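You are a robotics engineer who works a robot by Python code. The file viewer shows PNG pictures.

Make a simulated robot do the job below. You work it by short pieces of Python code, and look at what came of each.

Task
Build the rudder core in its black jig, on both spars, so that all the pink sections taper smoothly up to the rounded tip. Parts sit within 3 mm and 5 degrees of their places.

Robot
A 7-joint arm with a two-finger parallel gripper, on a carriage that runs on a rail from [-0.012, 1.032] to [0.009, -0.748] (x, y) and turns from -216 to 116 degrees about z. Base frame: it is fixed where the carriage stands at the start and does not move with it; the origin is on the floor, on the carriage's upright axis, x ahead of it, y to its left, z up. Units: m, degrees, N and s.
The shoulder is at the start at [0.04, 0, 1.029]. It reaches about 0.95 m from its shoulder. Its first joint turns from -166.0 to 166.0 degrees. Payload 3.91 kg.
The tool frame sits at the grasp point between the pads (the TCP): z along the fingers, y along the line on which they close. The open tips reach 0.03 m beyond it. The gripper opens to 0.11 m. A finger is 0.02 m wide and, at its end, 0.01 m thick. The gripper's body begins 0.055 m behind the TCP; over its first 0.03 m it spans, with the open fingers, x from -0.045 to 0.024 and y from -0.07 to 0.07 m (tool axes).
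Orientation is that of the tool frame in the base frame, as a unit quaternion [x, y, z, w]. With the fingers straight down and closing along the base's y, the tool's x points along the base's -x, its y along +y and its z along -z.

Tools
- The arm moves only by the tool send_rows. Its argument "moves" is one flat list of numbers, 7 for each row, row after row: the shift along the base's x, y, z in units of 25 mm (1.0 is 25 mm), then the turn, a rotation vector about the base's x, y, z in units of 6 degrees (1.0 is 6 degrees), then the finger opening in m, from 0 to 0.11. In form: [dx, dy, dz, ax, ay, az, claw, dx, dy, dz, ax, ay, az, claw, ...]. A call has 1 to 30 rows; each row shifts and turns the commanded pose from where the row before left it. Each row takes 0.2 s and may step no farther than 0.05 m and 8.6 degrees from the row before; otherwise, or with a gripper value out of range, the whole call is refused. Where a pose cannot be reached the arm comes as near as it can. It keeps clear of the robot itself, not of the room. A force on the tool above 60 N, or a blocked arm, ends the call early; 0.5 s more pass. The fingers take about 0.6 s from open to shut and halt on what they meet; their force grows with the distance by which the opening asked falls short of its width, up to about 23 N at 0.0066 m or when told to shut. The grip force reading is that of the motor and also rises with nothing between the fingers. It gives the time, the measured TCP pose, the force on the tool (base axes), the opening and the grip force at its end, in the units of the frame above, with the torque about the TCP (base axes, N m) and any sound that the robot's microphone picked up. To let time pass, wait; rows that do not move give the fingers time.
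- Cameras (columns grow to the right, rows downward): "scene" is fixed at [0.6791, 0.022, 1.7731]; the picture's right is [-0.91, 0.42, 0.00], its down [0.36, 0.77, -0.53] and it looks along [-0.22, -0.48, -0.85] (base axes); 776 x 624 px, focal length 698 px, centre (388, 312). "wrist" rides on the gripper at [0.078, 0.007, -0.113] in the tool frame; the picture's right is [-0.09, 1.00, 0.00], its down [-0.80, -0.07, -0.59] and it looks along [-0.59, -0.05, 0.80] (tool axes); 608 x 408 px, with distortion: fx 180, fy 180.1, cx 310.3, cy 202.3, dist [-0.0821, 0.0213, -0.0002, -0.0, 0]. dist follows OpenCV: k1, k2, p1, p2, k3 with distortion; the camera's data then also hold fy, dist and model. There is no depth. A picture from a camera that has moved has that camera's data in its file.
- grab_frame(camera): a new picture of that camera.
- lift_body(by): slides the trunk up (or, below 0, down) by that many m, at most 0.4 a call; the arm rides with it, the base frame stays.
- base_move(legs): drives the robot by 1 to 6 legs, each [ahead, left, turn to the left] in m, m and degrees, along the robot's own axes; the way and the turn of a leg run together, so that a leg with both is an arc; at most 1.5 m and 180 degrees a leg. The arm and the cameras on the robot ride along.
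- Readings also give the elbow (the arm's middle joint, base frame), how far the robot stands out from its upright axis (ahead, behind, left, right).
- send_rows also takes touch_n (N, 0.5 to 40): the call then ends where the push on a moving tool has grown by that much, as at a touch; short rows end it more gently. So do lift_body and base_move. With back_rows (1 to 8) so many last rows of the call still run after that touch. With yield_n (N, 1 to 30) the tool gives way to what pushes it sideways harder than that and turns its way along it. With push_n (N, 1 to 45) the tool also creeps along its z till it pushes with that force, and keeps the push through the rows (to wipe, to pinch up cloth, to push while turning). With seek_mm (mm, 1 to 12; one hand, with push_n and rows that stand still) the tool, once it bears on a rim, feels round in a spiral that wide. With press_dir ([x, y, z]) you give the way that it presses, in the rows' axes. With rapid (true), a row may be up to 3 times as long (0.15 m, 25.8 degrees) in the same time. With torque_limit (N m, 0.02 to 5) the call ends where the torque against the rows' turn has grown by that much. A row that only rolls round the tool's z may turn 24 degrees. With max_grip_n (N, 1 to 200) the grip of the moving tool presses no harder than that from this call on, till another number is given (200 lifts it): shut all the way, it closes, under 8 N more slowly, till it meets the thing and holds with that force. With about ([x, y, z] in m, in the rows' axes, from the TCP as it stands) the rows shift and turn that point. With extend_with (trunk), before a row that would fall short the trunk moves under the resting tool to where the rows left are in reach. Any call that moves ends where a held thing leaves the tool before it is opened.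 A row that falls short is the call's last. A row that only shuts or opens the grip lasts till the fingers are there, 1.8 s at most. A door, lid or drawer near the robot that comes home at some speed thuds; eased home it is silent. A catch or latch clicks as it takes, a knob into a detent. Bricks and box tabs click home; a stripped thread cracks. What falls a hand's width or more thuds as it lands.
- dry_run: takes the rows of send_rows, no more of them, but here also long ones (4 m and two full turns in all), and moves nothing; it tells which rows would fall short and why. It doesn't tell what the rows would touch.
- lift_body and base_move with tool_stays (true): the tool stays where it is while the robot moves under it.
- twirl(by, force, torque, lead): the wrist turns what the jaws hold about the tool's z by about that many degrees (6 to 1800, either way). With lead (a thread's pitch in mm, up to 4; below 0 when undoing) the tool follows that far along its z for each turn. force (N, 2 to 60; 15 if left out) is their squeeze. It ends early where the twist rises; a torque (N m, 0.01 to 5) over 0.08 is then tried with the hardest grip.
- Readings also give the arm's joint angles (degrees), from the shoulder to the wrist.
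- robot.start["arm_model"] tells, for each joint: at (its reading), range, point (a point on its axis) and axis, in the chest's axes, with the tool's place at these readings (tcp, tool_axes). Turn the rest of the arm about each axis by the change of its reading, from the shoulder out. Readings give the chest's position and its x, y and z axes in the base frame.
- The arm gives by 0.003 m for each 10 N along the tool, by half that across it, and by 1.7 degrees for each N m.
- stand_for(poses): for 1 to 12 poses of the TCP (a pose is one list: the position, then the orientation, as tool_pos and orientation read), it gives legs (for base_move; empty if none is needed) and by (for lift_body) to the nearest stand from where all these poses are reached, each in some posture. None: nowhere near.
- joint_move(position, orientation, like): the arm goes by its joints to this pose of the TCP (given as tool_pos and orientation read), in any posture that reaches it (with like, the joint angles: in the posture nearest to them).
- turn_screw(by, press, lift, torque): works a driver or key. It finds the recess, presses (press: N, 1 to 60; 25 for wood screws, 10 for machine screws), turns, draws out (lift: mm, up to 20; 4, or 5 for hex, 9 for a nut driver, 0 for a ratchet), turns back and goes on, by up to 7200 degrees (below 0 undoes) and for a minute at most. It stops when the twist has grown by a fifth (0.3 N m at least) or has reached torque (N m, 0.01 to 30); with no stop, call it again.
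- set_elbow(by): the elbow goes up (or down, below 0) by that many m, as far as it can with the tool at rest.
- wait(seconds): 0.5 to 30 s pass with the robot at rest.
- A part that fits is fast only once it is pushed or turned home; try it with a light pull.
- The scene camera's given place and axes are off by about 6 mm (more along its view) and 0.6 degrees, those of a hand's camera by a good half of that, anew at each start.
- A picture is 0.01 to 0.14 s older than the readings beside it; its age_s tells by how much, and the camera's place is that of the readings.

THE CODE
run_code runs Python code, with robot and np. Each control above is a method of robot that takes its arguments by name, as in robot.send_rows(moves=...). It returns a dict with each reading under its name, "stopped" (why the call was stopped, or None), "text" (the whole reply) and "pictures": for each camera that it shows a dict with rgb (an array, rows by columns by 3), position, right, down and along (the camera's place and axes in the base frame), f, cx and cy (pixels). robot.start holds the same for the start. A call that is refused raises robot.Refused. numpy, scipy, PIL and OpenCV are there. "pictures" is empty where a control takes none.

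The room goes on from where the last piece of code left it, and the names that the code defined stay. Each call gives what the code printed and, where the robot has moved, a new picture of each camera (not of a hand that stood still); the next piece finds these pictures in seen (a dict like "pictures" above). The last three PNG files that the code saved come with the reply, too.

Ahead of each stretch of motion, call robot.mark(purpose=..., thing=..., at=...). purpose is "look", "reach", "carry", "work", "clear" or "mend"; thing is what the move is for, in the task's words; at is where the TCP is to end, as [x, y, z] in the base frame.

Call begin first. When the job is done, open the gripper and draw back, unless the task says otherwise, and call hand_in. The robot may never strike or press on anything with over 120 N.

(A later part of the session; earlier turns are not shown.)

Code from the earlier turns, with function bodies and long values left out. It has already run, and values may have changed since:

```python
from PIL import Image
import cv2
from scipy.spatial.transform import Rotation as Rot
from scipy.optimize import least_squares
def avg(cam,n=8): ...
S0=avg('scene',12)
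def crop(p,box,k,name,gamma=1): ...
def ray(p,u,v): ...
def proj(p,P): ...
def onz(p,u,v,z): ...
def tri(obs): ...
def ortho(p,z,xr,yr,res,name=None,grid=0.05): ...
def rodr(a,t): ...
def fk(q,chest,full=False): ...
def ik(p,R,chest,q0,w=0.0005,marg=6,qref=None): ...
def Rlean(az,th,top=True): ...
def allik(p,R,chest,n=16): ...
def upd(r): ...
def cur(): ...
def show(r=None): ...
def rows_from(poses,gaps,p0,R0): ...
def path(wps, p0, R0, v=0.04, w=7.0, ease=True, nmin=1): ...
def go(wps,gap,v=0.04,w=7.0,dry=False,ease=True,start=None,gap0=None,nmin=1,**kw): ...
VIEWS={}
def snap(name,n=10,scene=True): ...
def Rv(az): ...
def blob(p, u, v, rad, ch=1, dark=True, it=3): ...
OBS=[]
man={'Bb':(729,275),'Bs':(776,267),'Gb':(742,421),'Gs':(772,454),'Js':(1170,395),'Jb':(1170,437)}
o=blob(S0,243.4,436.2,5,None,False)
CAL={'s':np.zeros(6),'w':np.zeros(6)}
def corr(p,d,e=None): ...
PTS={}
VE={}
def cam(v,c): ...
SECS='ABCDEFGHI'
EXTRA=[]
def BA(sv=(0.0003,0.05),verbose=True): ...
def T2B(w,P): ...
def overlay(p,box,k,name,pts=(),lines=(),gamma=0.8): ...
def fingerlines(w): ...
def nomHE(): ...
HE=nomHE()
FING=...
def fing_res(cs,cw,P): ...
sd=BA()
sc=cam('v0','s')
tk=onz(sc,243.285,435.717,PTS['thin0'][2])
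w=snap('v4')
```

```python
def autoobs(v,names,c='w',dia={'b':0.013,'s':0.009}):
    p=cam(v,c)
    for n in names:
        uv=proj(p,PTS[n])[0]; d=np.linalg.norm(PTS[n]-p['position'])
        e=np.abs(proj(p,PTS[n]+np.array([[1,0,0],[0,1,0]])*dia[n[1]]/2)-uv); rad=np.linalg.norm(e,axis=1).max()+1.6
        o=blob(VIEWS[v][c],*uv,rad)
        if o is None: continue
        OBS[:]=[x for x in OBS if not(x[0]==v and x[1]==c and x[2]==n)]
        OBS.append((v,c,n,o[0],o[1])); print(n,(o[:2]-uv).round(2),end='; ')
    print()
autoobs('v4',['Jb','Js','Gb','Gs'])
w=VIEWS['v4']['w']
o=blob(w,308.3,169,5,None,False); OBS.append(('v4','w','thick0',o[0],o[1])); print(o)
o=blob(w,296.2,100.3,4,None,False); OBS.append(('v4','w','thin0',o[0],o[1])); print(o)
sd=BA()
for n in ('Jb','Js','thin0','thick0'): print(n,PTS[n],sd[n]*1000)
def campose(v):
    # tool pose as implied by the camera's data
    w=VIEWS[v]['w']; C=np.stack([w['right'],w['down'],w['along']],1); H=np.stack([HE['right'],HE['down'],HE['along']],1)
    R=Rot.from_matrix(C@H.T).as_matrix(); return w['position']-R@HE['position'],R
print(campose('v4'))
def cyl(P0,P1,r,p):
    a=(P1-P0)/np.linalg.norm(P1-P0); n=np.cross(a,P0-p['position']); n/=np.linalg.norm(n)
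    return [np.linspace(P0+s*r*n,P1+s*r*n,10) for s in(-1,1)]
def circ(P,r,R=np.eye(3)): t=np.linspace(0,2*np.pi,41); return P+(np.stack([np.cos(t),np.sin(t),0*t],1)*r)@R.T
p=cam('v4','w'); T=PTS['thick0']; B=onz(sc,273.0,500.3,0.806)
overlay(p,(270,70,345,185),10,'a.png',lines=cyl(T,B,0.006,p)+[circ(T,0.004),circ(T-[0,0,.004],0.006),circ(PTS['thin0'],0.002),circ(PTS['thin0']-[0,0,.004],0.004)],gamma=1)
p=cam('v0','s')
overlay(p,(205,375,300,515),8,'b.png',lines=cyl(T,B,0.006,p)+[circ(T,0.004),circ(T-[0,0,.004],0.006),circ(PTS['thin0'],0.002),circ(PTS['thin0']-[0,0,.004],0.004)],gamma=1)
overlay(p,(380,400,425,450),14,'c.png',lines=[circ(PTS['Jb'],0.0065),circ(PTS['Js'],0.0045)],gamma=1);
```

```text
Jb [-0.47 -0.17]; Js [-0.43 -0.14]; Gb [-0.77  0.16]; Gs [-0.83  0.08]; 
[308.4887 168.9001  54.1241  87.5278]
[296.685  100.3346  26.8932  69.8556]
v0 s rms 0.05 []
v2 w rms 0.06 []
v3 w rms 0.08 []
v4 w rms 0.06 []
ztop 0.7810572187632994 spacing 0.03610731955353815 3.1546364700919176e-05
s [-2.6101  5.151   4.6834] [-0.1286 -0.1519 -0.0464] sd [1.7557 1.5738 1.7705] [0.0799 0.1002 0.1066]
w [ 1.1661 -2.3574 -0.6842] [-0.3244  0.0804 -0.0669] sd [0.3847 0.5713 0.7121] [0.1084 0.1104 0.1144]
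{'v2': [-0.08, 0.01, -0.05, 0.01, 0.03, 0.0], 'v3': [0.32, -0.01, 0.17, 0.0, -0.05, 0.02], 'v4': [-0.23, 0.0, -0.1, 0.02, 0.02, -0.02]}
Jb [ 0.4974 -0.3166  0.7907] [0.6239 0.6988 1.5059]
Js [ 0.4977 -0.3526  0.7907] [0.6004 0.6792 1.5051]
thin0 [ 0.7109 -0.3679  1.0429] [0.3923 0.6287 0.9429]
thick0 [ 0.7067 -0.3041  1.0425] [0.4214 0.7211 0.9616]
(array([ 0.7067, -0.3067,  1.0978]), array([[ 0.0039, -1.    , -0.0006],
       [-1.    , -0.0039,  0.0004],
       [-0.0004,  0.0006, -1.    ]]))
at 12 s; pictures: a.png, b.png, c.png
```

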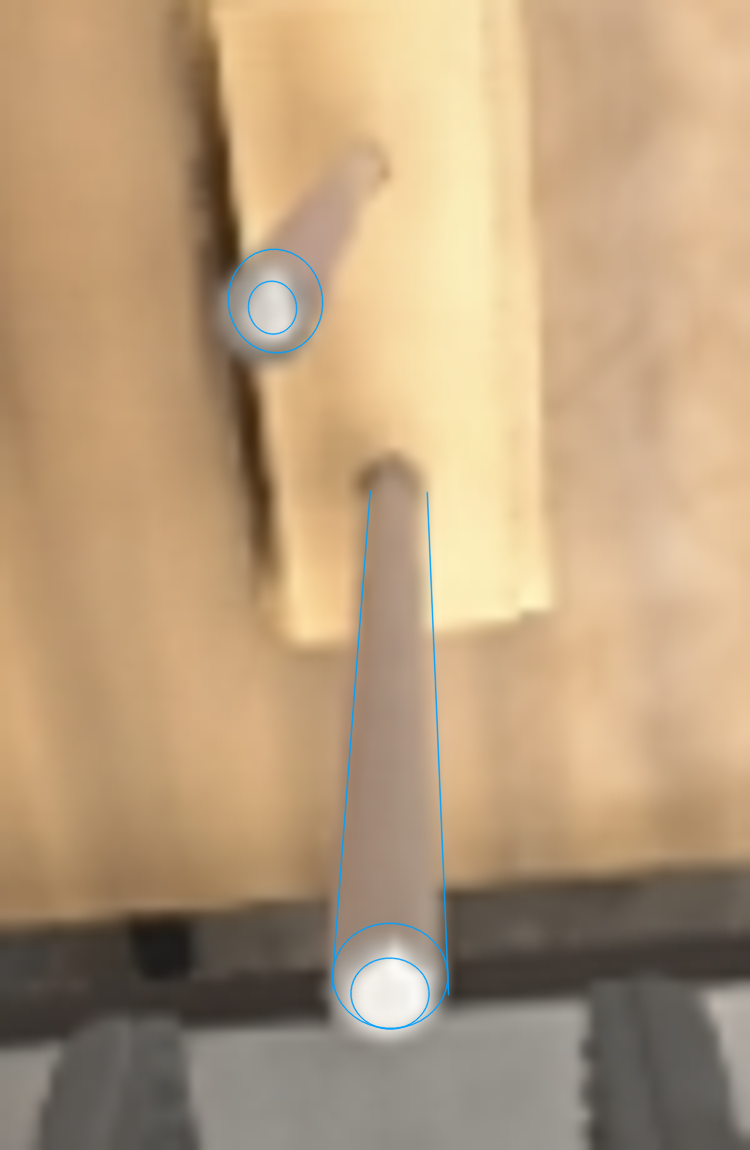

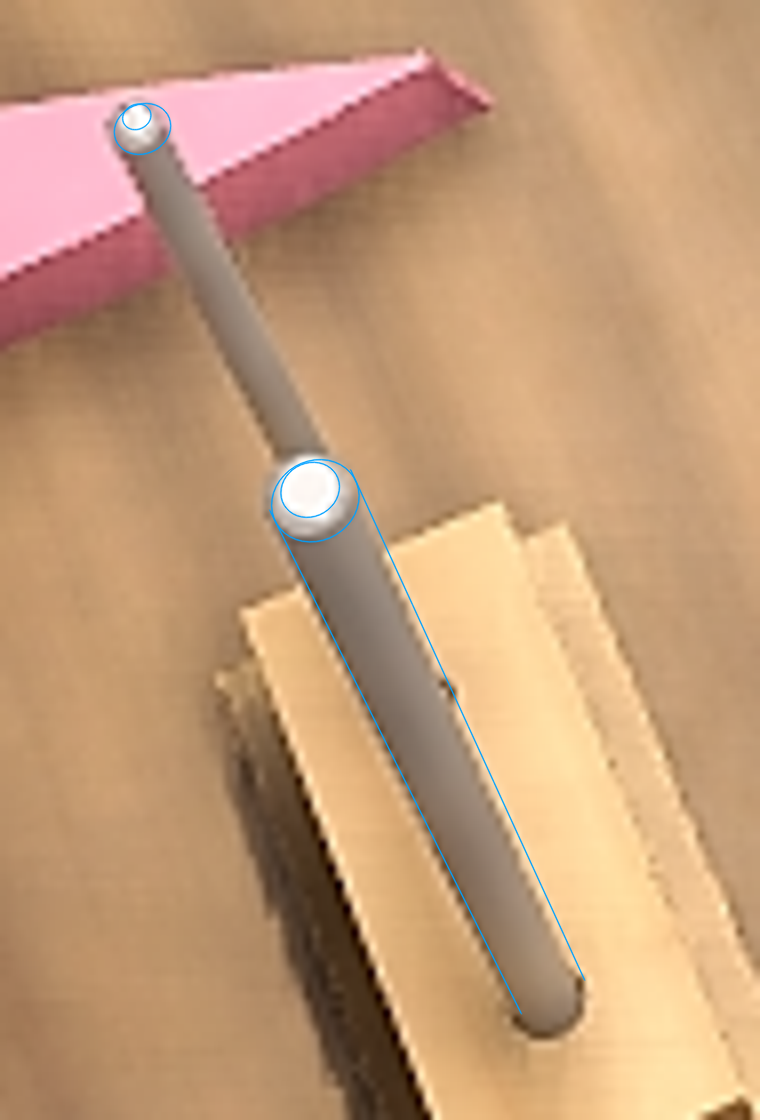

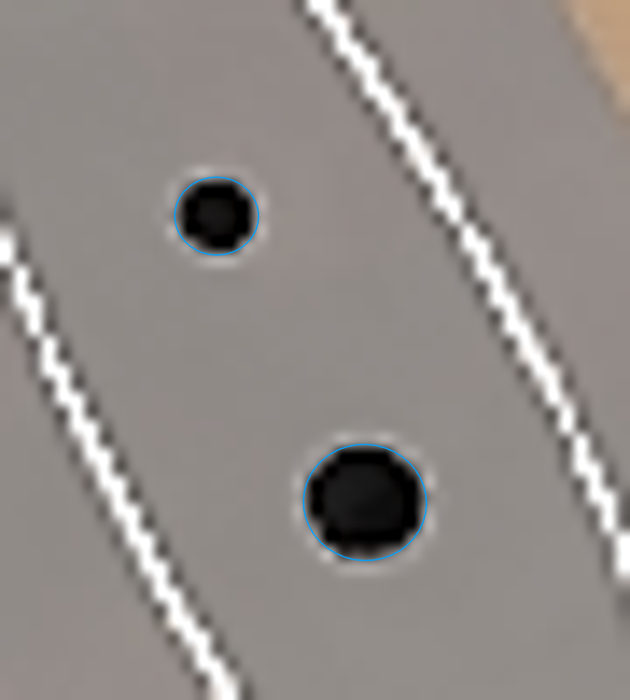

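```python
r=upd(robot.wait(seconds=0.5)); print(r['text'])
p=robot.grab_frame(camera='wrist')['pictures']['wrist']; print(p['position'],VIEWS['v4']['w']['position'])
print(fk(np.array(r['joint angles']),[0,0,0])[0]@np.array(r['chest axes'])+r['chest position'])
print(open('now.json').read()[:1500])
```

```text
time_s: 12.6
tool_pos: [0.7063, -0.3044, 1.0969]
orientation: [0.708, -0.706, 0.001, 0.0]
contact_force: [-1.0, -0.2, 0.3]
mean force: [0.01, -0.02, 0.03]
torque: [-0.01, -0.02, 0.02]
finger_gap: 0.0348
grip_force: 0.1
joint angles: [-13.0, 53.3, 9.3, 43.8, -7.5, 83.4, -70.5]
elbow: [0.3621, -0.423, 1.3074]
trunk travel left (down, up): [-0.554, 0.036]
robot x, y, heading: [0.0049, -0.5051, 0.2]
stands out: [0.756, 0.209, 1.746, 0.456]
chest position: [0.0048, -0.504, 1.1092]
chest axes: [[1.0, 0.0032, 0.0], [-0.0032, 1.0, 0.0], [0.0, 0.0, 1.0]]
[ 0.6996 -0.3844  1.2108] [ 0.6997 -0.3842  1.2109]
[ 0.7039 -0.3064  1.0969]
{"scene": "pics/090_scene", "wrist": "pics/090_wrist"}
at 13 s; pictures: scene, wrist
```

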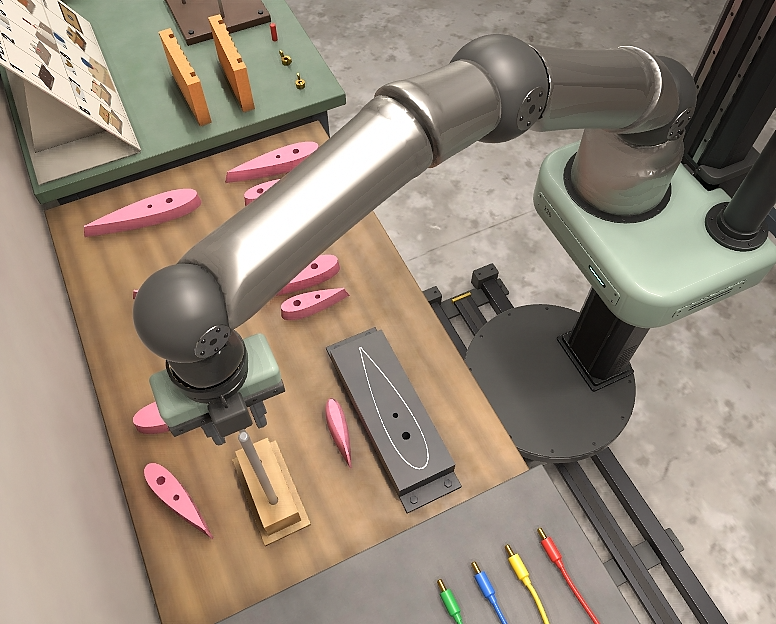

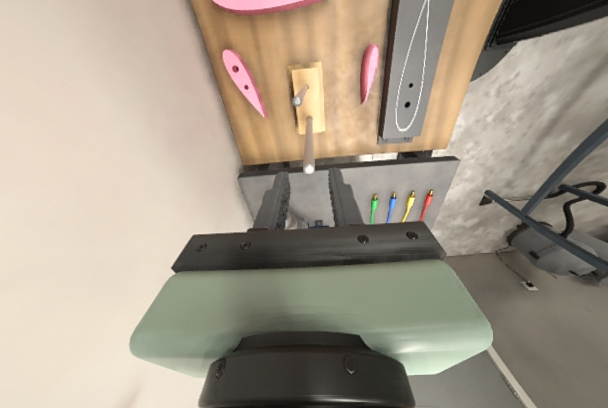

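```python
def rel(dps,gap,**kw):
    mv=[]
    for d in dps:
        d=list(d)+[0]*(6-len(d)); mv+=[d[0]/.025,d[1]/.025,d[2]/.025,d[3]/6,d[4]/6,d[5]/6,gap]
    r=upd(robot.send_rows(moves=[float(x) for x in mv],**kw)); show(r); return r
robot.mark(purpose='reach',thing='thick spar',at=[0.7067,-0.3041,1.03])
rel([(0,.001,-.02),(0,.001,-.027),(0,0,-.015),(0,0,-.005)],0.035)
rel([(0,0,0)],0.0)
robot.mark(purpose='carry',thing='thick spar',at=[0.4974,-0.3166,1.02])
r=rel([(0,0,.008),(0,0,.02),(0,0,.025),(0,0,.015)],0.0)
w=snap('v5')
crop(VIEWS['v5']['s'],(190,380,330,540),7,'a.png')
crop(w,(250,60,370,240),6,'b.png')
```

```text
stop: None | t 13.8 pos [0.7051, -0.3036, 1.0311] q [0.708, -0.706, 0.001, 0.0] F [0.1, -0.5, 0.0] T [-0.01, -0.02, 0.01] gap 0.0348 grip 0.0 
   J [-12.7, 55.0, 9.2, 51.0, -7.9, 74.5, -69.8] elbow [0.3679, -0.4248, 1.2957]
    {"joints allow a turn about the tool's z of": [260.0, -110.0]}
stop: None | t 14.3 pos [0.7052, -0.3031, 1.0326] q [0.708, -0.706, 0.001, 0.0] F [0.7, 0.2, 0.1] T [-0.03, -0.05, 0.01] gap 0.0114 grip 23.5 
   J [-12.8, 55.1, 9.2, 50.8, -7.9, 74.6, -69.8] elbow [0.3715, -0.422, 1.293]
    {'mean force': [0.19, -0.07, -0.03], "joints allow a turn about the tool's z of": [260.0, -110.0]}
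stop: None | t 15.6 pos [0.7036, -0.3016, 1.1013] q [0.708, -0.706, 0.001, 0.0] F [0.4, 0.6, -0.4] T [-0.01, 0.0, 0.01] gap 0.0114 grip 23.1 
   J [-13.2, 53.1, 9.5, 43.5, -7.7, 83.8, -70.2] elbow [0.3609, -0.4159, 1.3083]
    {"joints allow a turn about the tool's z of": [260.0, -110.0]}
at 16 s; pictures: scene, wrist, a.png, b.png
```

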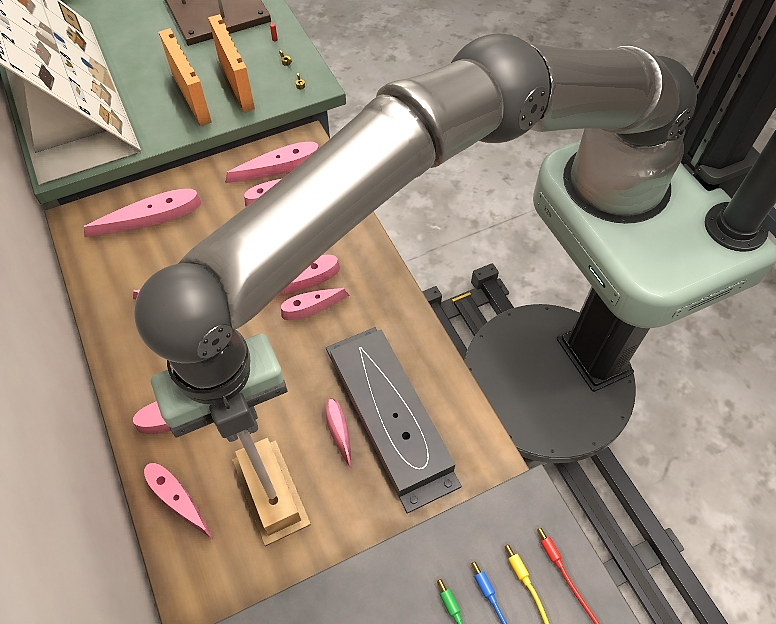

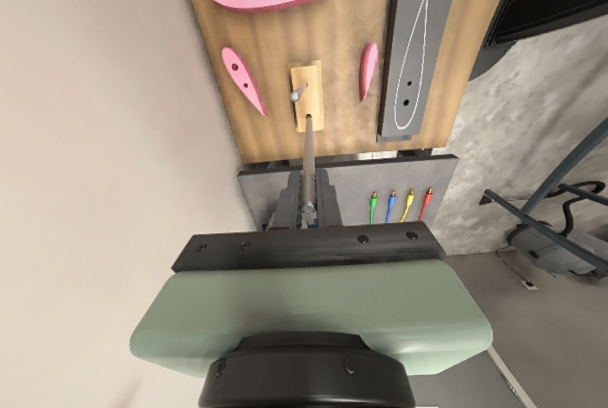

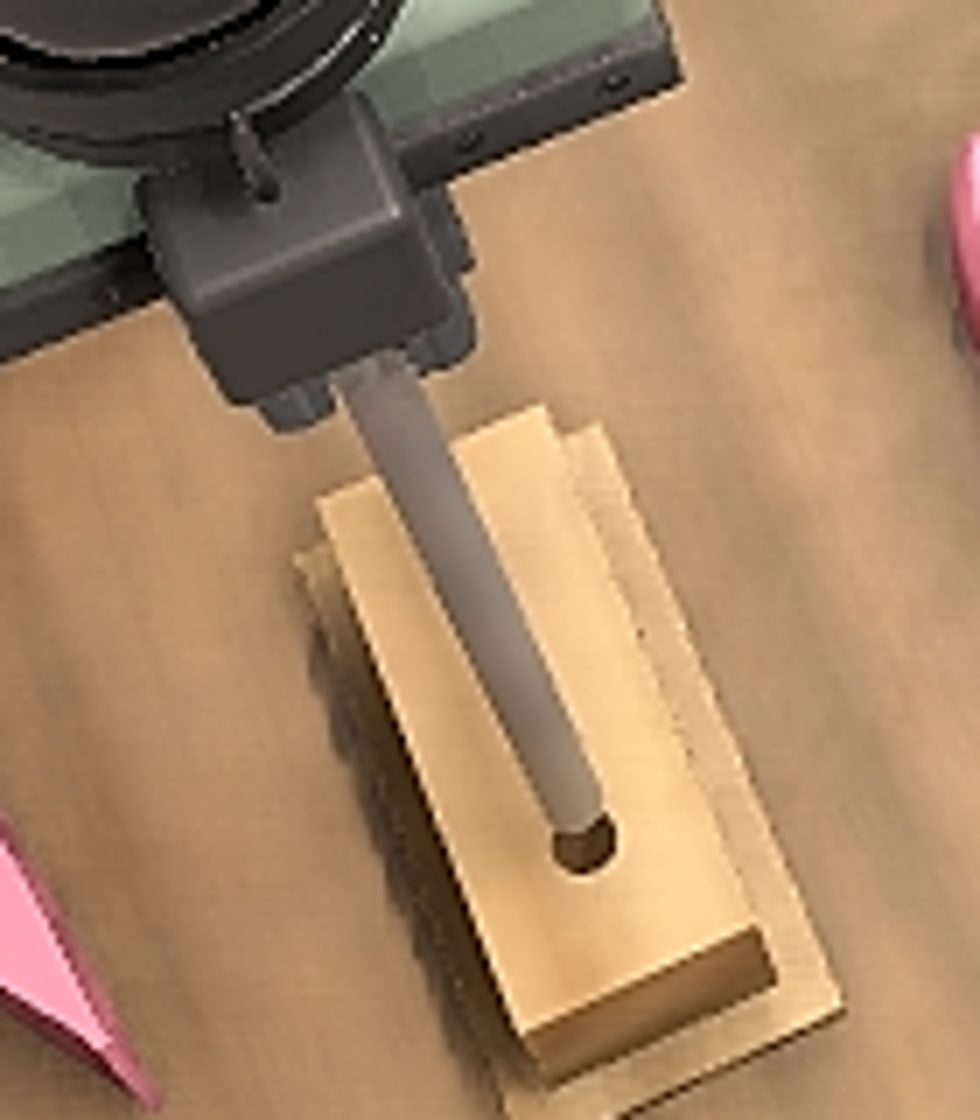

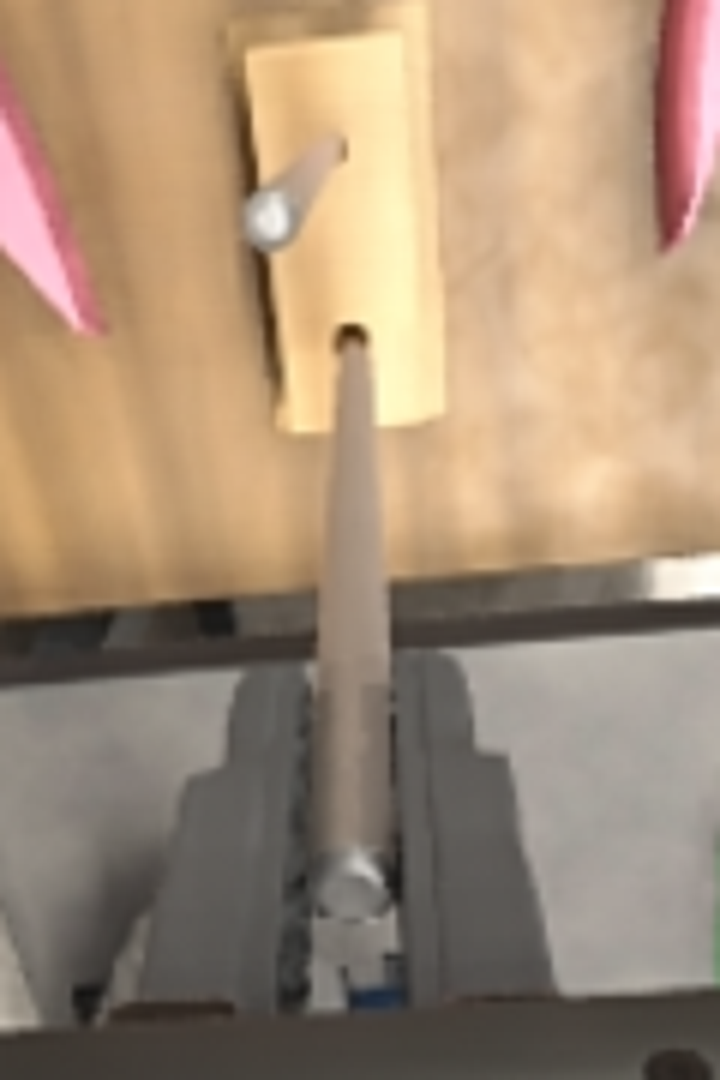

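```python
from scipy.ndimage import map_coordinates, gaussian_filter
def edge_search(I,uv,n,rng=2.0,sign=None,chw=None):
    ts=np.arange(-rng-0.6,rng+0.61,0.1)
    X=uv[:,None,:]+ts[None,:,None]*n[:,None,:]
    V=np.stack([map_coordinates(I[...,c],[X[...,1],X[...,0]],order=3,mode='nearest',prefilter=False) for c in range(3)],-1)
    D=V[:,12:]-V[:,:-12]; tt=ts[6:-6]
    if chw is None: G=np.linalg.norm(D,axis=2)
    else: G=D@np.array(chw)
    if sign is not None: G=G*sign
    Gw=G*np.exp(-0.5*(tt/(rng*1.2))**2)
    k=Gw.argmax(1); out=np.zeros(len(uv)); st=np.zeros(len(uv))
    for i,j in enumerate(k):
        while j+1<len(tt) and G[i,j+1]>G[i,j]: j+=1
        while j>0 and G[i,j-1]>G[i,j]: j-=1
        out[i]=tt[j]; st[i]=G[i,j] if 0<j<len(tt)-1 else 0
    return out,st
from scipy.ndimage import spline_filter
def coef(p):
    return np.stack([spline_filter(p['rgb'][...,c].astype(float),3,mode='nearest') for c in range(3)],-1)
def edgefit(x0,curves,cams,prior=None,rngs=(3,2,1.5,1.2),minst=12,scale=0.001,verbose=True):
    # curves(x,cam index)-> list of (P, Pn, chw): points, the same points nudged along the curve, optional signed colour weights
    x=np.array(x0,float); Is=[coef(p) for p in cams]
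    for rg in rngs:
        M=[]
        for ci,p in enumerate(cams):
            for cj,(P,Pn,chw) in enumerate(curves(x,ci)):
                uv=proj(p,P); t=proj(p,Pn)-uv; t/=np.linalg.norm(t,axis=1,keepdims=True); n=np.stack([t[:,1],-t[:,0]],1)
                o,st=edge_search(Is[ci],uv,n,rg,chw=chw)
                ok=(st>minst)&(uv[:,0]>3)&(uv[:,1]>3)&(uv[:,0]<p['rgb'].shape[1]-4)&(uv[:,1]<p['rgb'].shape[0]-4)
                M.append((ci,cj,uv+o[:,None]*n,n,ok*np.clip(st/40,0,1)))
        def f(x):
            cv=[curves(x,ci) for ci in range(len(cams))]
            r=[((proj(cams[ci],cv[ci][cj][0])-e)*n).sum(1)*wt/0.3 for ci,cj,e,n,wt in M]
            if prior: r.append(prior(x))
            return np.concatenate(r)
        s=least_squares(f,x,loss='cauchy',f_scale=1.5,x_scale=scale); x=s.x
    if verbose: print('fit rms px %.2f n %d'%(0.3*np.sqrt(np.mean(s.fun**2)),sum((m[4]>0).sum() for m in M)))
    return x,M
def sparcurves(r,cams,L=(0.2,0.2),cap=(True,True)):
    def cv(x,ci):
        B=x[:3]; a=np.array([x[3],x[4],1.]); a/=np.linalg.norm(a); p=cams[ci]; rr=r+x[5+ci]
        n=np.cross(a,B-p['position']); n/=np.linalg.norm(n); m=np.cross(n,a)
        if m@(B-p['position'])>0: m=-m
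        ts=np.linspace(0.008,L[ci],30)[:,None]; out=[]
        for s_ in(-1,1): P=B+s_*rr*n+ts*a; out.append((P,P+a*1e-4,None))
        if cap[ci]:
            an=np.linspace(-1.0,1.0,9)[:,None]
            out.append((B+rr*(np.cos(an)*m+np.sin(an)*n),B+rr*(np.cos(an+.01)*m+np.sin(an+.01)*n),None))
        return out
    return cv
def fitspar(v,B0,r,L=(0.15,0.2),zprior=None,name='a.png',rngs=(3,2,1.5,1.2)):
    cams=[cam(v,'s'),cam(v,'w')]; cv=sparcurves(r,cams,L)
    pr=lambda x: np.r_[x[5:7]/0.0005,[] if zprior is None else [(x[2]-zprior)/0.0003]]
    x,M=edgefit(np.r_[B0,0,0,0,0],cv,cams,pr,minst=6,rngs=rngs)
    ims=[]
    for ci,p in enumerate(cams):
        u=proj(p,x[:3])[0].astype(int); h=(30,20)[ci]; k=(10,15)[ci]
        ims.append(overlay(p,(int(u[0]-h),int(u[1]-h),int(u[0]+h),int(u[1]+h)),k,None,lines=[c[0] for c in cv(x,ci)],gamma=0.9))
    Image.fromarray(np.hstack(ims)).save(name); return x
autoobs('v5',['Jb','Js','Gb','Gs'])
o=blob(VIEWS['v5']['w'],294.5,95.5,4,None,False); OBS.append(('v5','w','thin0',o[0],o[1]))
sd=BA(sv=(0.0005,0.05)); HE=nomHE()
x=fitspar('v5',[0.706,-0.303,0.838],0.006); print(x, campose('v5')[0],PTS['Jb'],PTS['Js'])
```

```text
Jb [-0.01 -0.35]; Js [-0.1  -0.23]; Gb [-0.09 -0.3 ]; Gs [-0.13 -0.28]; 
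v0 s rms 0.05 []
v2 w rms 0.06 []
v3 w rms 0.07 []
v4 w rms 0.05 []
v5 w rms 0.05 []
ztop 0.7812255572843009 spacing 0.03607749461289679 3.4999562320875236e-05
s [-2.6524  5.0949  5.0769] [-0.1266 -0.1518 -0.0517] sd [1.7859 1.6091 1.8141] [0.0832 0.103  0.1105]
w [ 1.0976 -2.3867 -0.6787] [-0.3404  0.1032 -0.0618] sd [0.3886 0.5706 0.7122] [0.1082 0.1127 0.1154]
{'v2': [-0.13, 0.01, -0.14, 0.0, 0.02, 0.0], 'v3': [0.45, -0.06, 0.3, -0.01, -0.04, 0.02], 'v4': [-0.37, 0.0, -0.17, 0.0, 0.0, -0.02], 'v5': [0.04, 0.04, 0.06, 0.03, 0.02, -0.0]}
fit rms px 0.22 n 134
[ 0.7065 -0.3046  0.8281 -0.0042  0.0056 -0.0001 -0.0001] [ 0.7047 -0.3028  1.1011] [ 0.4974 -0.3167  0.7909] [ 0.4977 -0.3527  0.7909]
at 16 s; pictures: a.png
```

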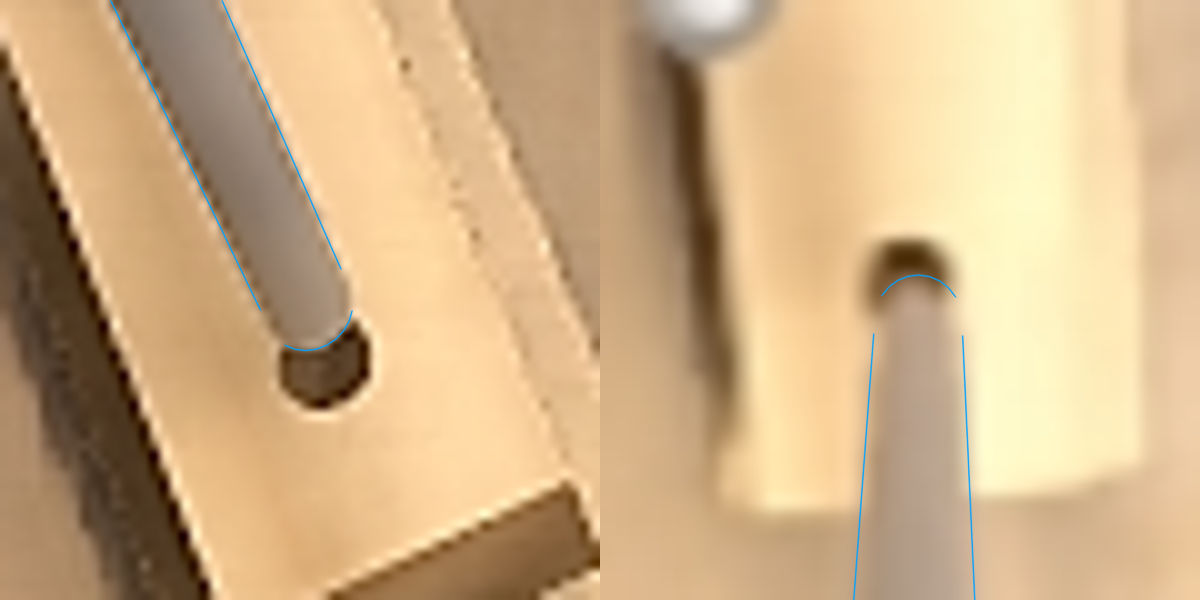

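```python
p0,R0=campose('v5'); offs=x[:3]-p0
tgt=np.r_[PTS['Jb'][:2],0.801]-offs
print(tgt)
go([((0.60,-0.31,1.103),R0),(tgt+[0.012,0.001,0.014],R0),(tgt,R0)],0.0,v=0.035,start=(p0,R0))
w=snap('v6')
pc,Rc=campose('v6'); Bp=pc+Rc@R0.T@offs; print(pc,Bp)
x6=fitspar('v6',Bp,0.006,zprior=Bp[2],rngs=(1.5,1.2,1.0)); print(x6)
crop(w,(200,0,420,200),5,'b.png')
```

```text
[ 0.4956 -0.315   1.074 ]
stop: None | t 17.7 pos [0.4959, -0.3187, 1.0731] q [0.708, -0.706, 0.001, 0.0] F [0.4, -0.6, -1.7] T [-0.01, 0.01, 0.01] gap 0.0114 grip 23.2 
   J [-13.6, 20.8, 10.7, 104.1, -4.6, 55.5, -63.8] elbow [0.209, -0.4557, 1.4498]
    {"joints allow a turn about the tool's z of": [290.0, -160.0]}
[ 0.496  -0.318   1.0729] [ 0.4976 -0.3198  0.7999]
fit rms px 0.30 n 126
[ 0.4979 -0.3175  0.8022 -0.006  -0.0031 -0.0006  0.0001]
at 18 s; pictures: scene, wrist, a.png, b.png
```

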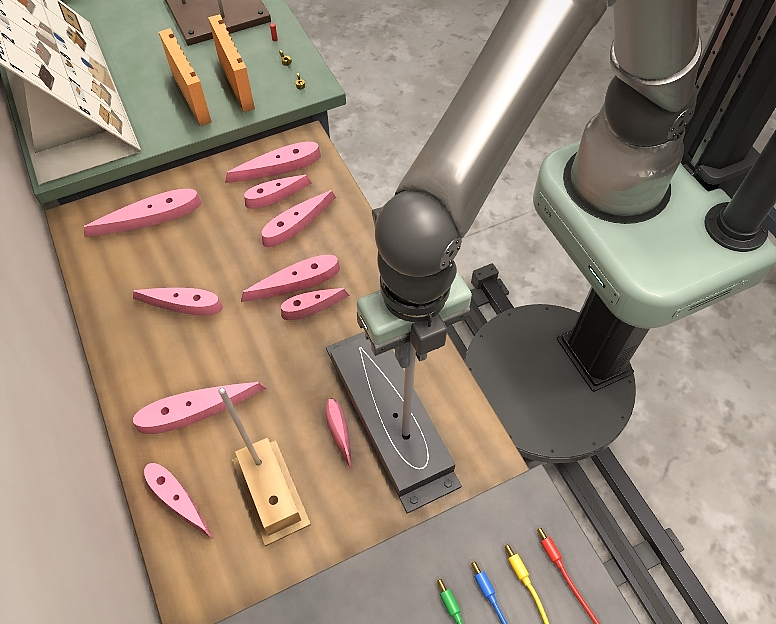

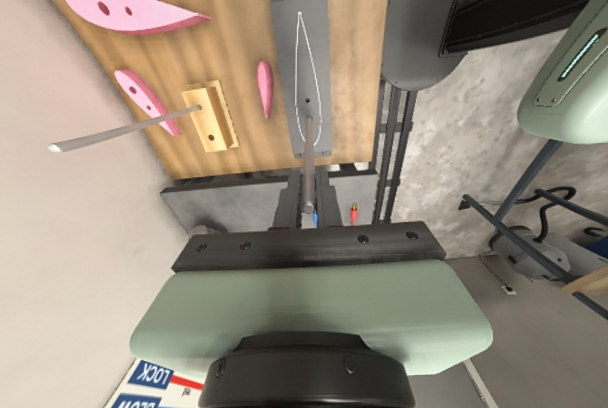

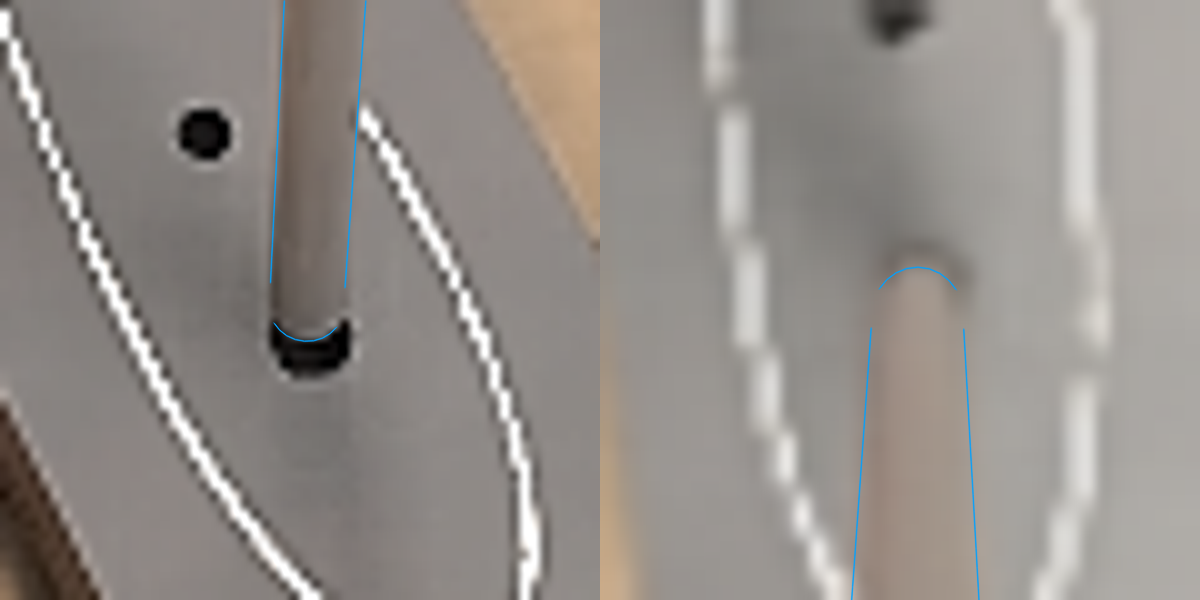

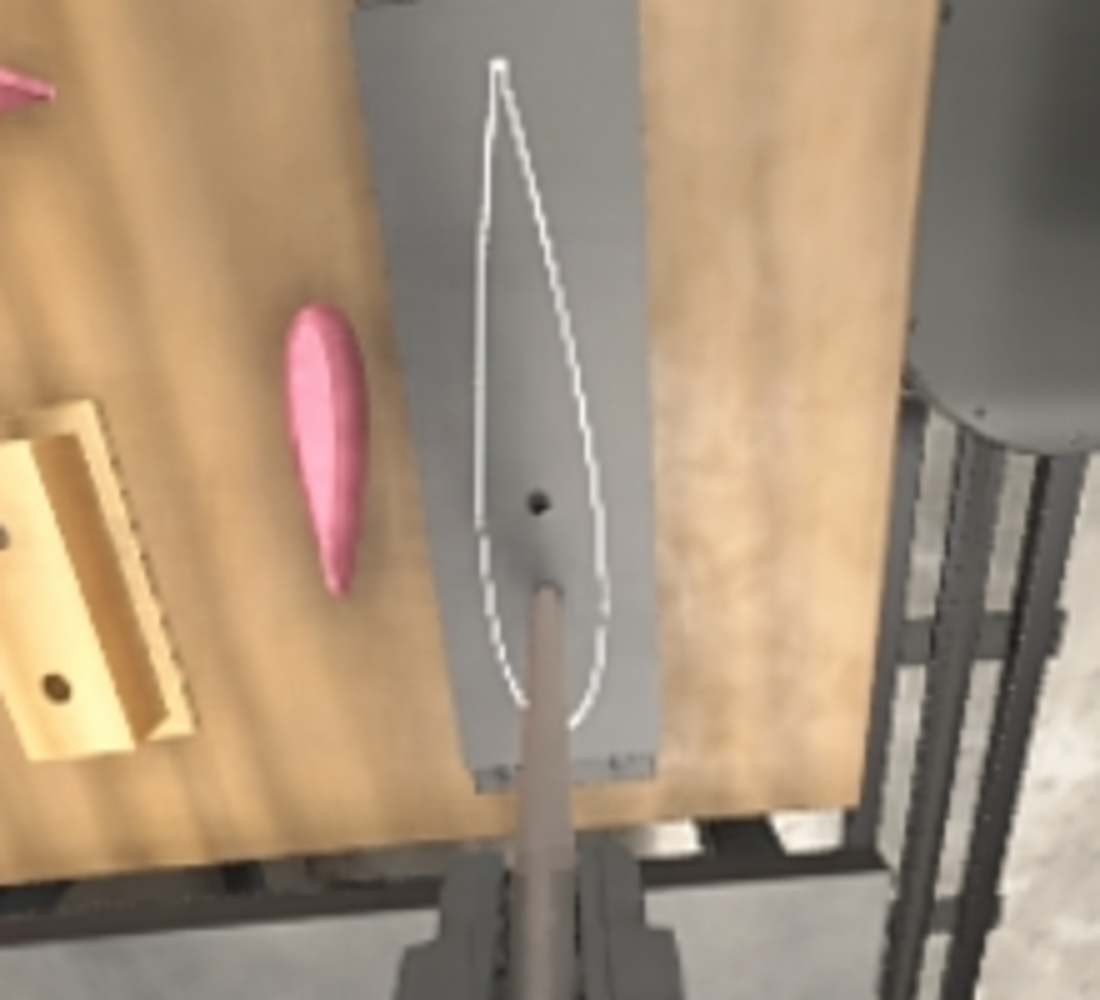

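```python
autoobs('v6',['Js','Bs'])
sd=BA(sv=(0.0006,0.06))
x6=fitspar('v6',x6[:3],0.006,rngs=(1.5,1.2,1.0)); print(x6,PTS['Jb'])
d=PTS['Jb'][:2]-x6[:2]; d[1]+=0.0003; print(d)
rel([(d[0],d[1],-.003)]+[(0,0,-.004)]*12,0.0,touch_n=6)
```

```text
Js [-0.21 -0.3 ]; Bs [-1.28 -1.36]; 
v0 s rms 0.05 []
v2 w rms 0.06 []
v3 w rms 0.07 []
v4 w rms 0.05 []
v5 w rms 0.05 []
v6 w rms 0.05 []
ztop 0.7816927445697179 spacing 0.036025158000623114 3.676459574773213e-05
s [-2.3974  5.1443  5.4299] [-0.1312 -0.1577 -0.1396] sd [1.6935 1.6342 1.8246] [0.0855 0.0992 0.11  ]
w [ 1.1491 -2.0017 -0.2062] [-0.3827  0.2001 -0.1098] sd [0.3737 0.5724 0.7095] [0.1081 0.1078 0.1077]
{'v2': [-0.11, 0.01, -0.16, -0.0, 0.02, -0.0], 'v3': [0.53, -0.14, 0.43, -0.02, -0.04, 0.02], 'v4': [-0.42, -0.06, -0.1, -0.0, -0.0, -0.03], 'v5': [0.02, -0.05, 0.17, 0.03, 0.02, -0.01], 'v6': [-0.04, 0.24, -0.26, 0.02, 0.01, 0.03]}
fit rms px 0.23 n 126
[ 0.4978 -0.3168  0.804  -0.0092 -0.0102 -0.0005 -0.    ] [ 0.4972 -0.3163  0.7915]
[-0.0007  0.0009]
stop: stopped in row 12: the force on the tool changed by as much as was asked; the commanded pose now lies on the row's line, as far along as the tool got | t 20.6 pos [0.4952, -0.3144, 1.0316] q [0.708, -0.706, -0.001, -0.001] F [0.2, 0.0, -0.7] T [-0.1, -0.11, -0.01] gap 0.0114 grip 22.8 
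   J [-14.0, 24.1, 10.6, 106.4, -5.4, 49.8, -62.8] elbow [0.229, -0.451, 1.4423]
    {"joints allow a turn about the tool's z of": [290.0, -150.0], 'stopped in row 12': "the force on the tool changed by as much as was asked; the commanded pose now lies on the row's line, as far along as the tool got"}
at 21 s; pictures: scene, wrist, a.png
```

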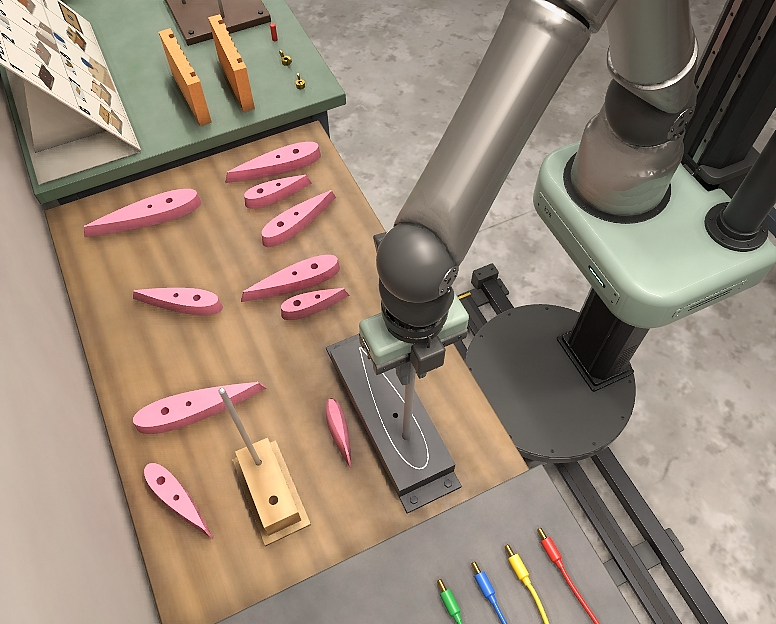

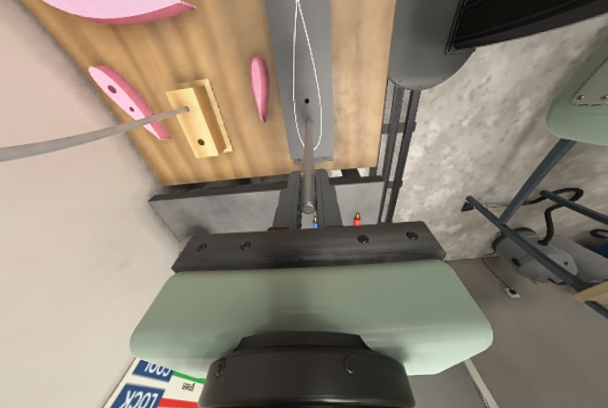

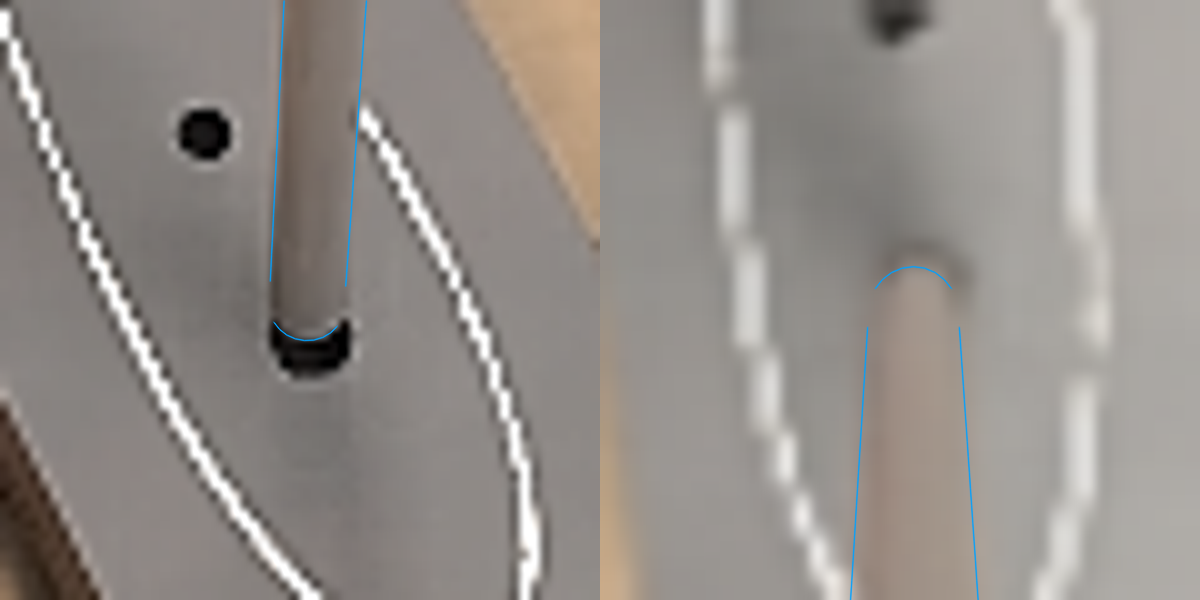

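```python
robot.mark(purpose='clear',thing='thick spar',at=[0.497,-0.316,1.095])
rel([(0,0,0)],0.032)
snap('v7')
robot.mark(purpose='reach',thing='thin spar',at=[0.711,-0.368,1.031])
T=PTS['thin0']; R=Rv(270)
go([((0.496,-0.315,1.085),R),((0.53,-0.325,1.105),R),((0.68,-0.362,1.105),R),((T[0],T[1],1.083),R),((T[0],T[1],1.031),R)],0.03,v=0.035)
w=snap('v8'); print(campose('v8')[0],T)
crop(w,(250,100,370,240),6,'a.png')
crop(VIEWS['v8']['s'],(370,330,450,450),8,'b.png')
```

```text
stop: None | t 21.2 pos [0.4952, -0.3136, 1.0313] q [0.708, -0.706, -0.001, -0.001] F [0.0, 0.0, 0.8] T [-0.03, 0.0, 0.03] gap 0.0322 grip 0.0 
   J [-14.1, 24.1, 10.6, 106.5, -5.4, 49.8, -62.7] elbow [0.2311, -0.4502, 1.4425]
    {'mean force': [0.47, 0.17, 0.31], "joints allow a turn about the tool's z of": [290.0, -150.0]}
stop: None | t 24.2 pos [0.71, -0.3682, 1.0297] q [0.708, -0.706, -0.001, -0.001] F [-0.4, -0.5, 0.5] T [0.02, -0.01, -0.01] gap 0.0304 grip 0.1 
   J [-7.2, 52.7, 8.8, 55.5, -7.1, 72.4, -75.3] elbow [0.367, -0.4576, 1.3096]
    {"joints allow a turn about the tool's z of": [270.0, -110.0]}
[ 0.7119 -0.3692  1.0307] [ 0.7105 -0.3672  1.0432]
at 24 s; pictures: scene, wrist, a.png, b.png
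```

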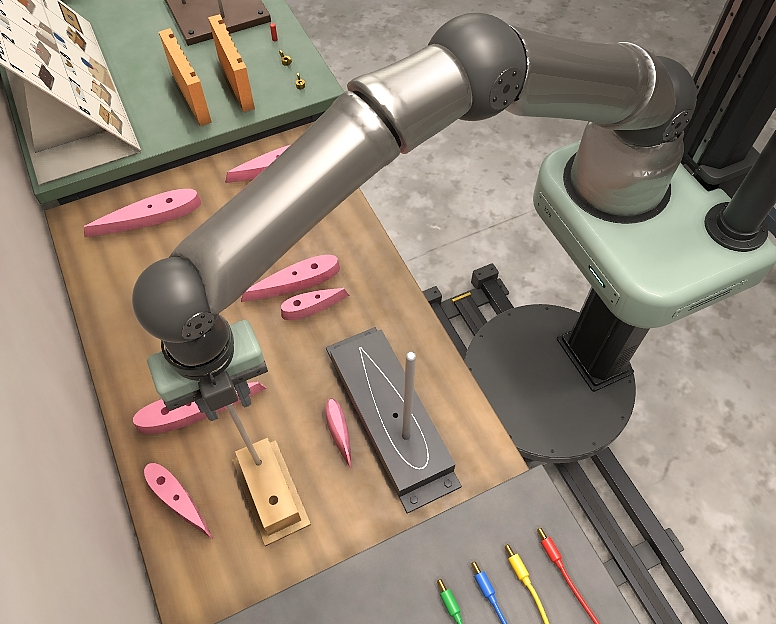

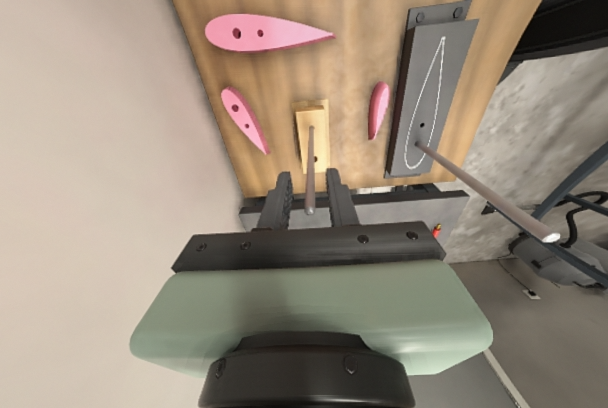

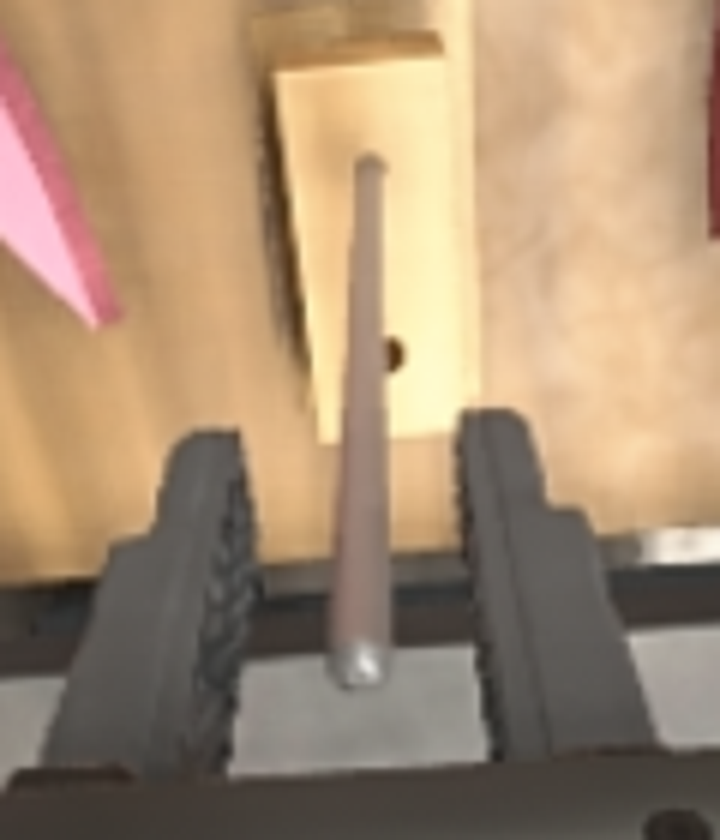

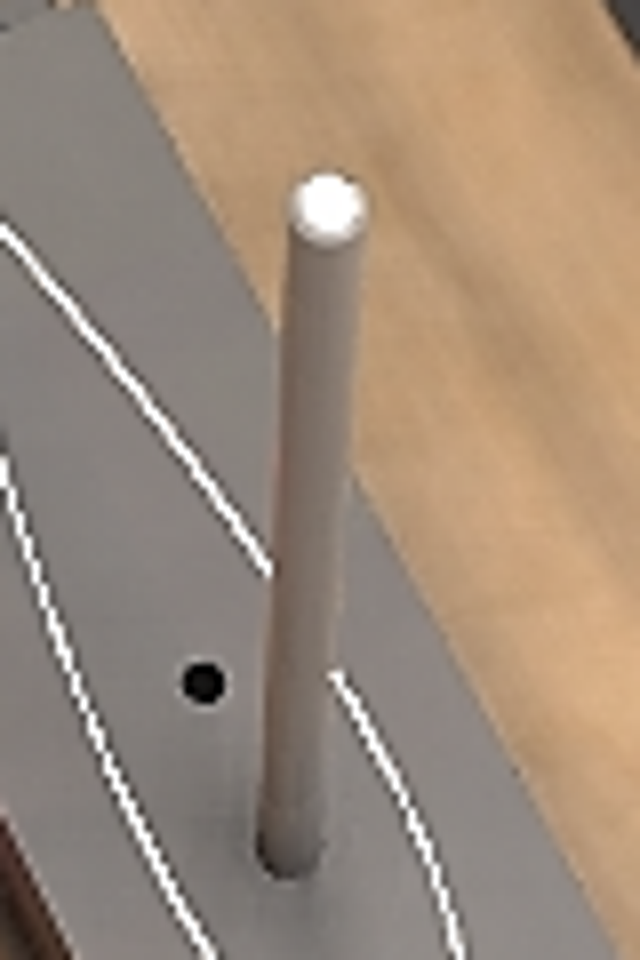

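```python
rel([(-.0015,.0015,0)],0.02)
rel([(0,0,0)],0.0)
robot.mark(purpose='carry',thing='thin spar',at=[0.4975,-0.3524,1.031])
r=rel([(0,0,.008),(0,0,.02),(0,0,.025),(0,0,.013)],0.0)
w=snap('v9')
autoobs('v9',['Js','Gb','Gs','Bb','Bs']); autoobs('v8',['Js','Gb','Gs','Bb','Bs'])
sd=BA(sv=(0.0006,0.06)); HE=nomHE()
p0,R0=campose('v9')
x=fitspar('v9',p0+[-.001,0.001,-0.271],0.004); print(x,p0)
```

```text
stop: None | t 24.8 pos [0.7098, -0.3663, 1.0304] q [0.708, -0.706, -0.001, -0.001] F [0.4, 0.1, 0.1] T [0.02, -0.01, -0.01] gap 0.0203 grip 0.0 
   J [-7.3, 52.5, 8.8, 55.9, -7.1, 72.1, -75.0] elbow [0.3683, -0.4529, 1.3104]
    {"joints allow a turn about the tool's z of": [270.0, -110.0]}
stop: None | t 25.4 pos [0.7094, -0.3663, 1.0305] q [0.707, -0.707, -0.003, 0.001] F [-1.4, 0.6, -0.6] T [-0.02, 0.14, 0.0] gap 0.0068 grip 23.0 
   J [-7.3, 52.6, 8.8, 55.7, -7.1, 72.4, -75.1] elbow [0.3683, -0.4529, 1.3104]
    {'mean force': [0.01, -0.28, 0.08], "joints allow a turn about the tool's z of": [270.0, -110.0]}
stop: None | t 26.7 pos [0.7067, -0.3664, 1.0989] q [0.708, -0.706, -0.001, -0.001] F [-1.3, -0.3, -0.3] T [-0.04, 0.0, 0.01] gap 0.0068 grip 22.6 
   J [-7.5, 49.9, 9.2, 49.8, -7.0, 80.7, -75.3] elbow [0.3569, -0.4528, 1.3264]
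    {"joints allow a turn about the tool's z of": [270.0, -110.0]}
Js [-0.    0.12]; Gb [0.29 0.02]; Gs [0.12 0.01]; Bb [0.22 0.28]; Bs [0.19 0.51]; 
Js [-0.05 -0.17]; Gb [-0.43 -0.12]; Gs [-0.44 -0.03]; Bb [-0.45 -0.26]; Bs [-0.43 -0.07]; 
v0 s rms 0.05 []
v2 w rms 0.06 []
v3 w rms 0.06 []
v4 w rms 0.04 []
v5 w rms 0.05 []
v6 w rms 0.07 []
v9 w rms 0.07 []
v8 w rms 0.04 []
ztop 0.7816770739420261 spacing 0.03602564115854692 3.6242245636899035e-05
s [-2.4493  5.0489  5.423 ] [-0.1363 -0.1576 -0.1356] sd [1.6579 1.6017 1.7131] [0.0824 0.0968 0.1056]
w [ 1.1676 -1.9474 -0.179 ] [-0.3673  0.1945 -0.1087] sd [0.3623 0.5674 0.7079] [0.1046 0.1026 0.1062]
{'v2': [-0.07, 0.02, -0.16, -0.0, 0.02, -0.0], 'v3': [0.58, -0.12, 0.44, -0.02, -0.04, 0.02], 'v4': [-0.38, -0.09, -0.08, -0.01, -0.0, -0.03], 'v5': [0.06, -0.08, 0.19, 0.03, 0.01, -0.01], 'v6': [-0.0, 0.28, -0.31, 0.02, 0.01, 0.04], 'v8': [-0.31, 0.22, -0.36, 0.01, 0.02, -0.01], 'v9': [0.13, -0.23, 0.37, -0.02, -0.02, 0.0]}
fit rms px 0.24 n 134
[ 0.7089 -0.3677  0.8212 -0.0009  0.0289 -0.0002 -0.0002] [ 0.7078 -0.3663  1.098 ]
at 27 s; pictures: scene, wrist, a.png
```

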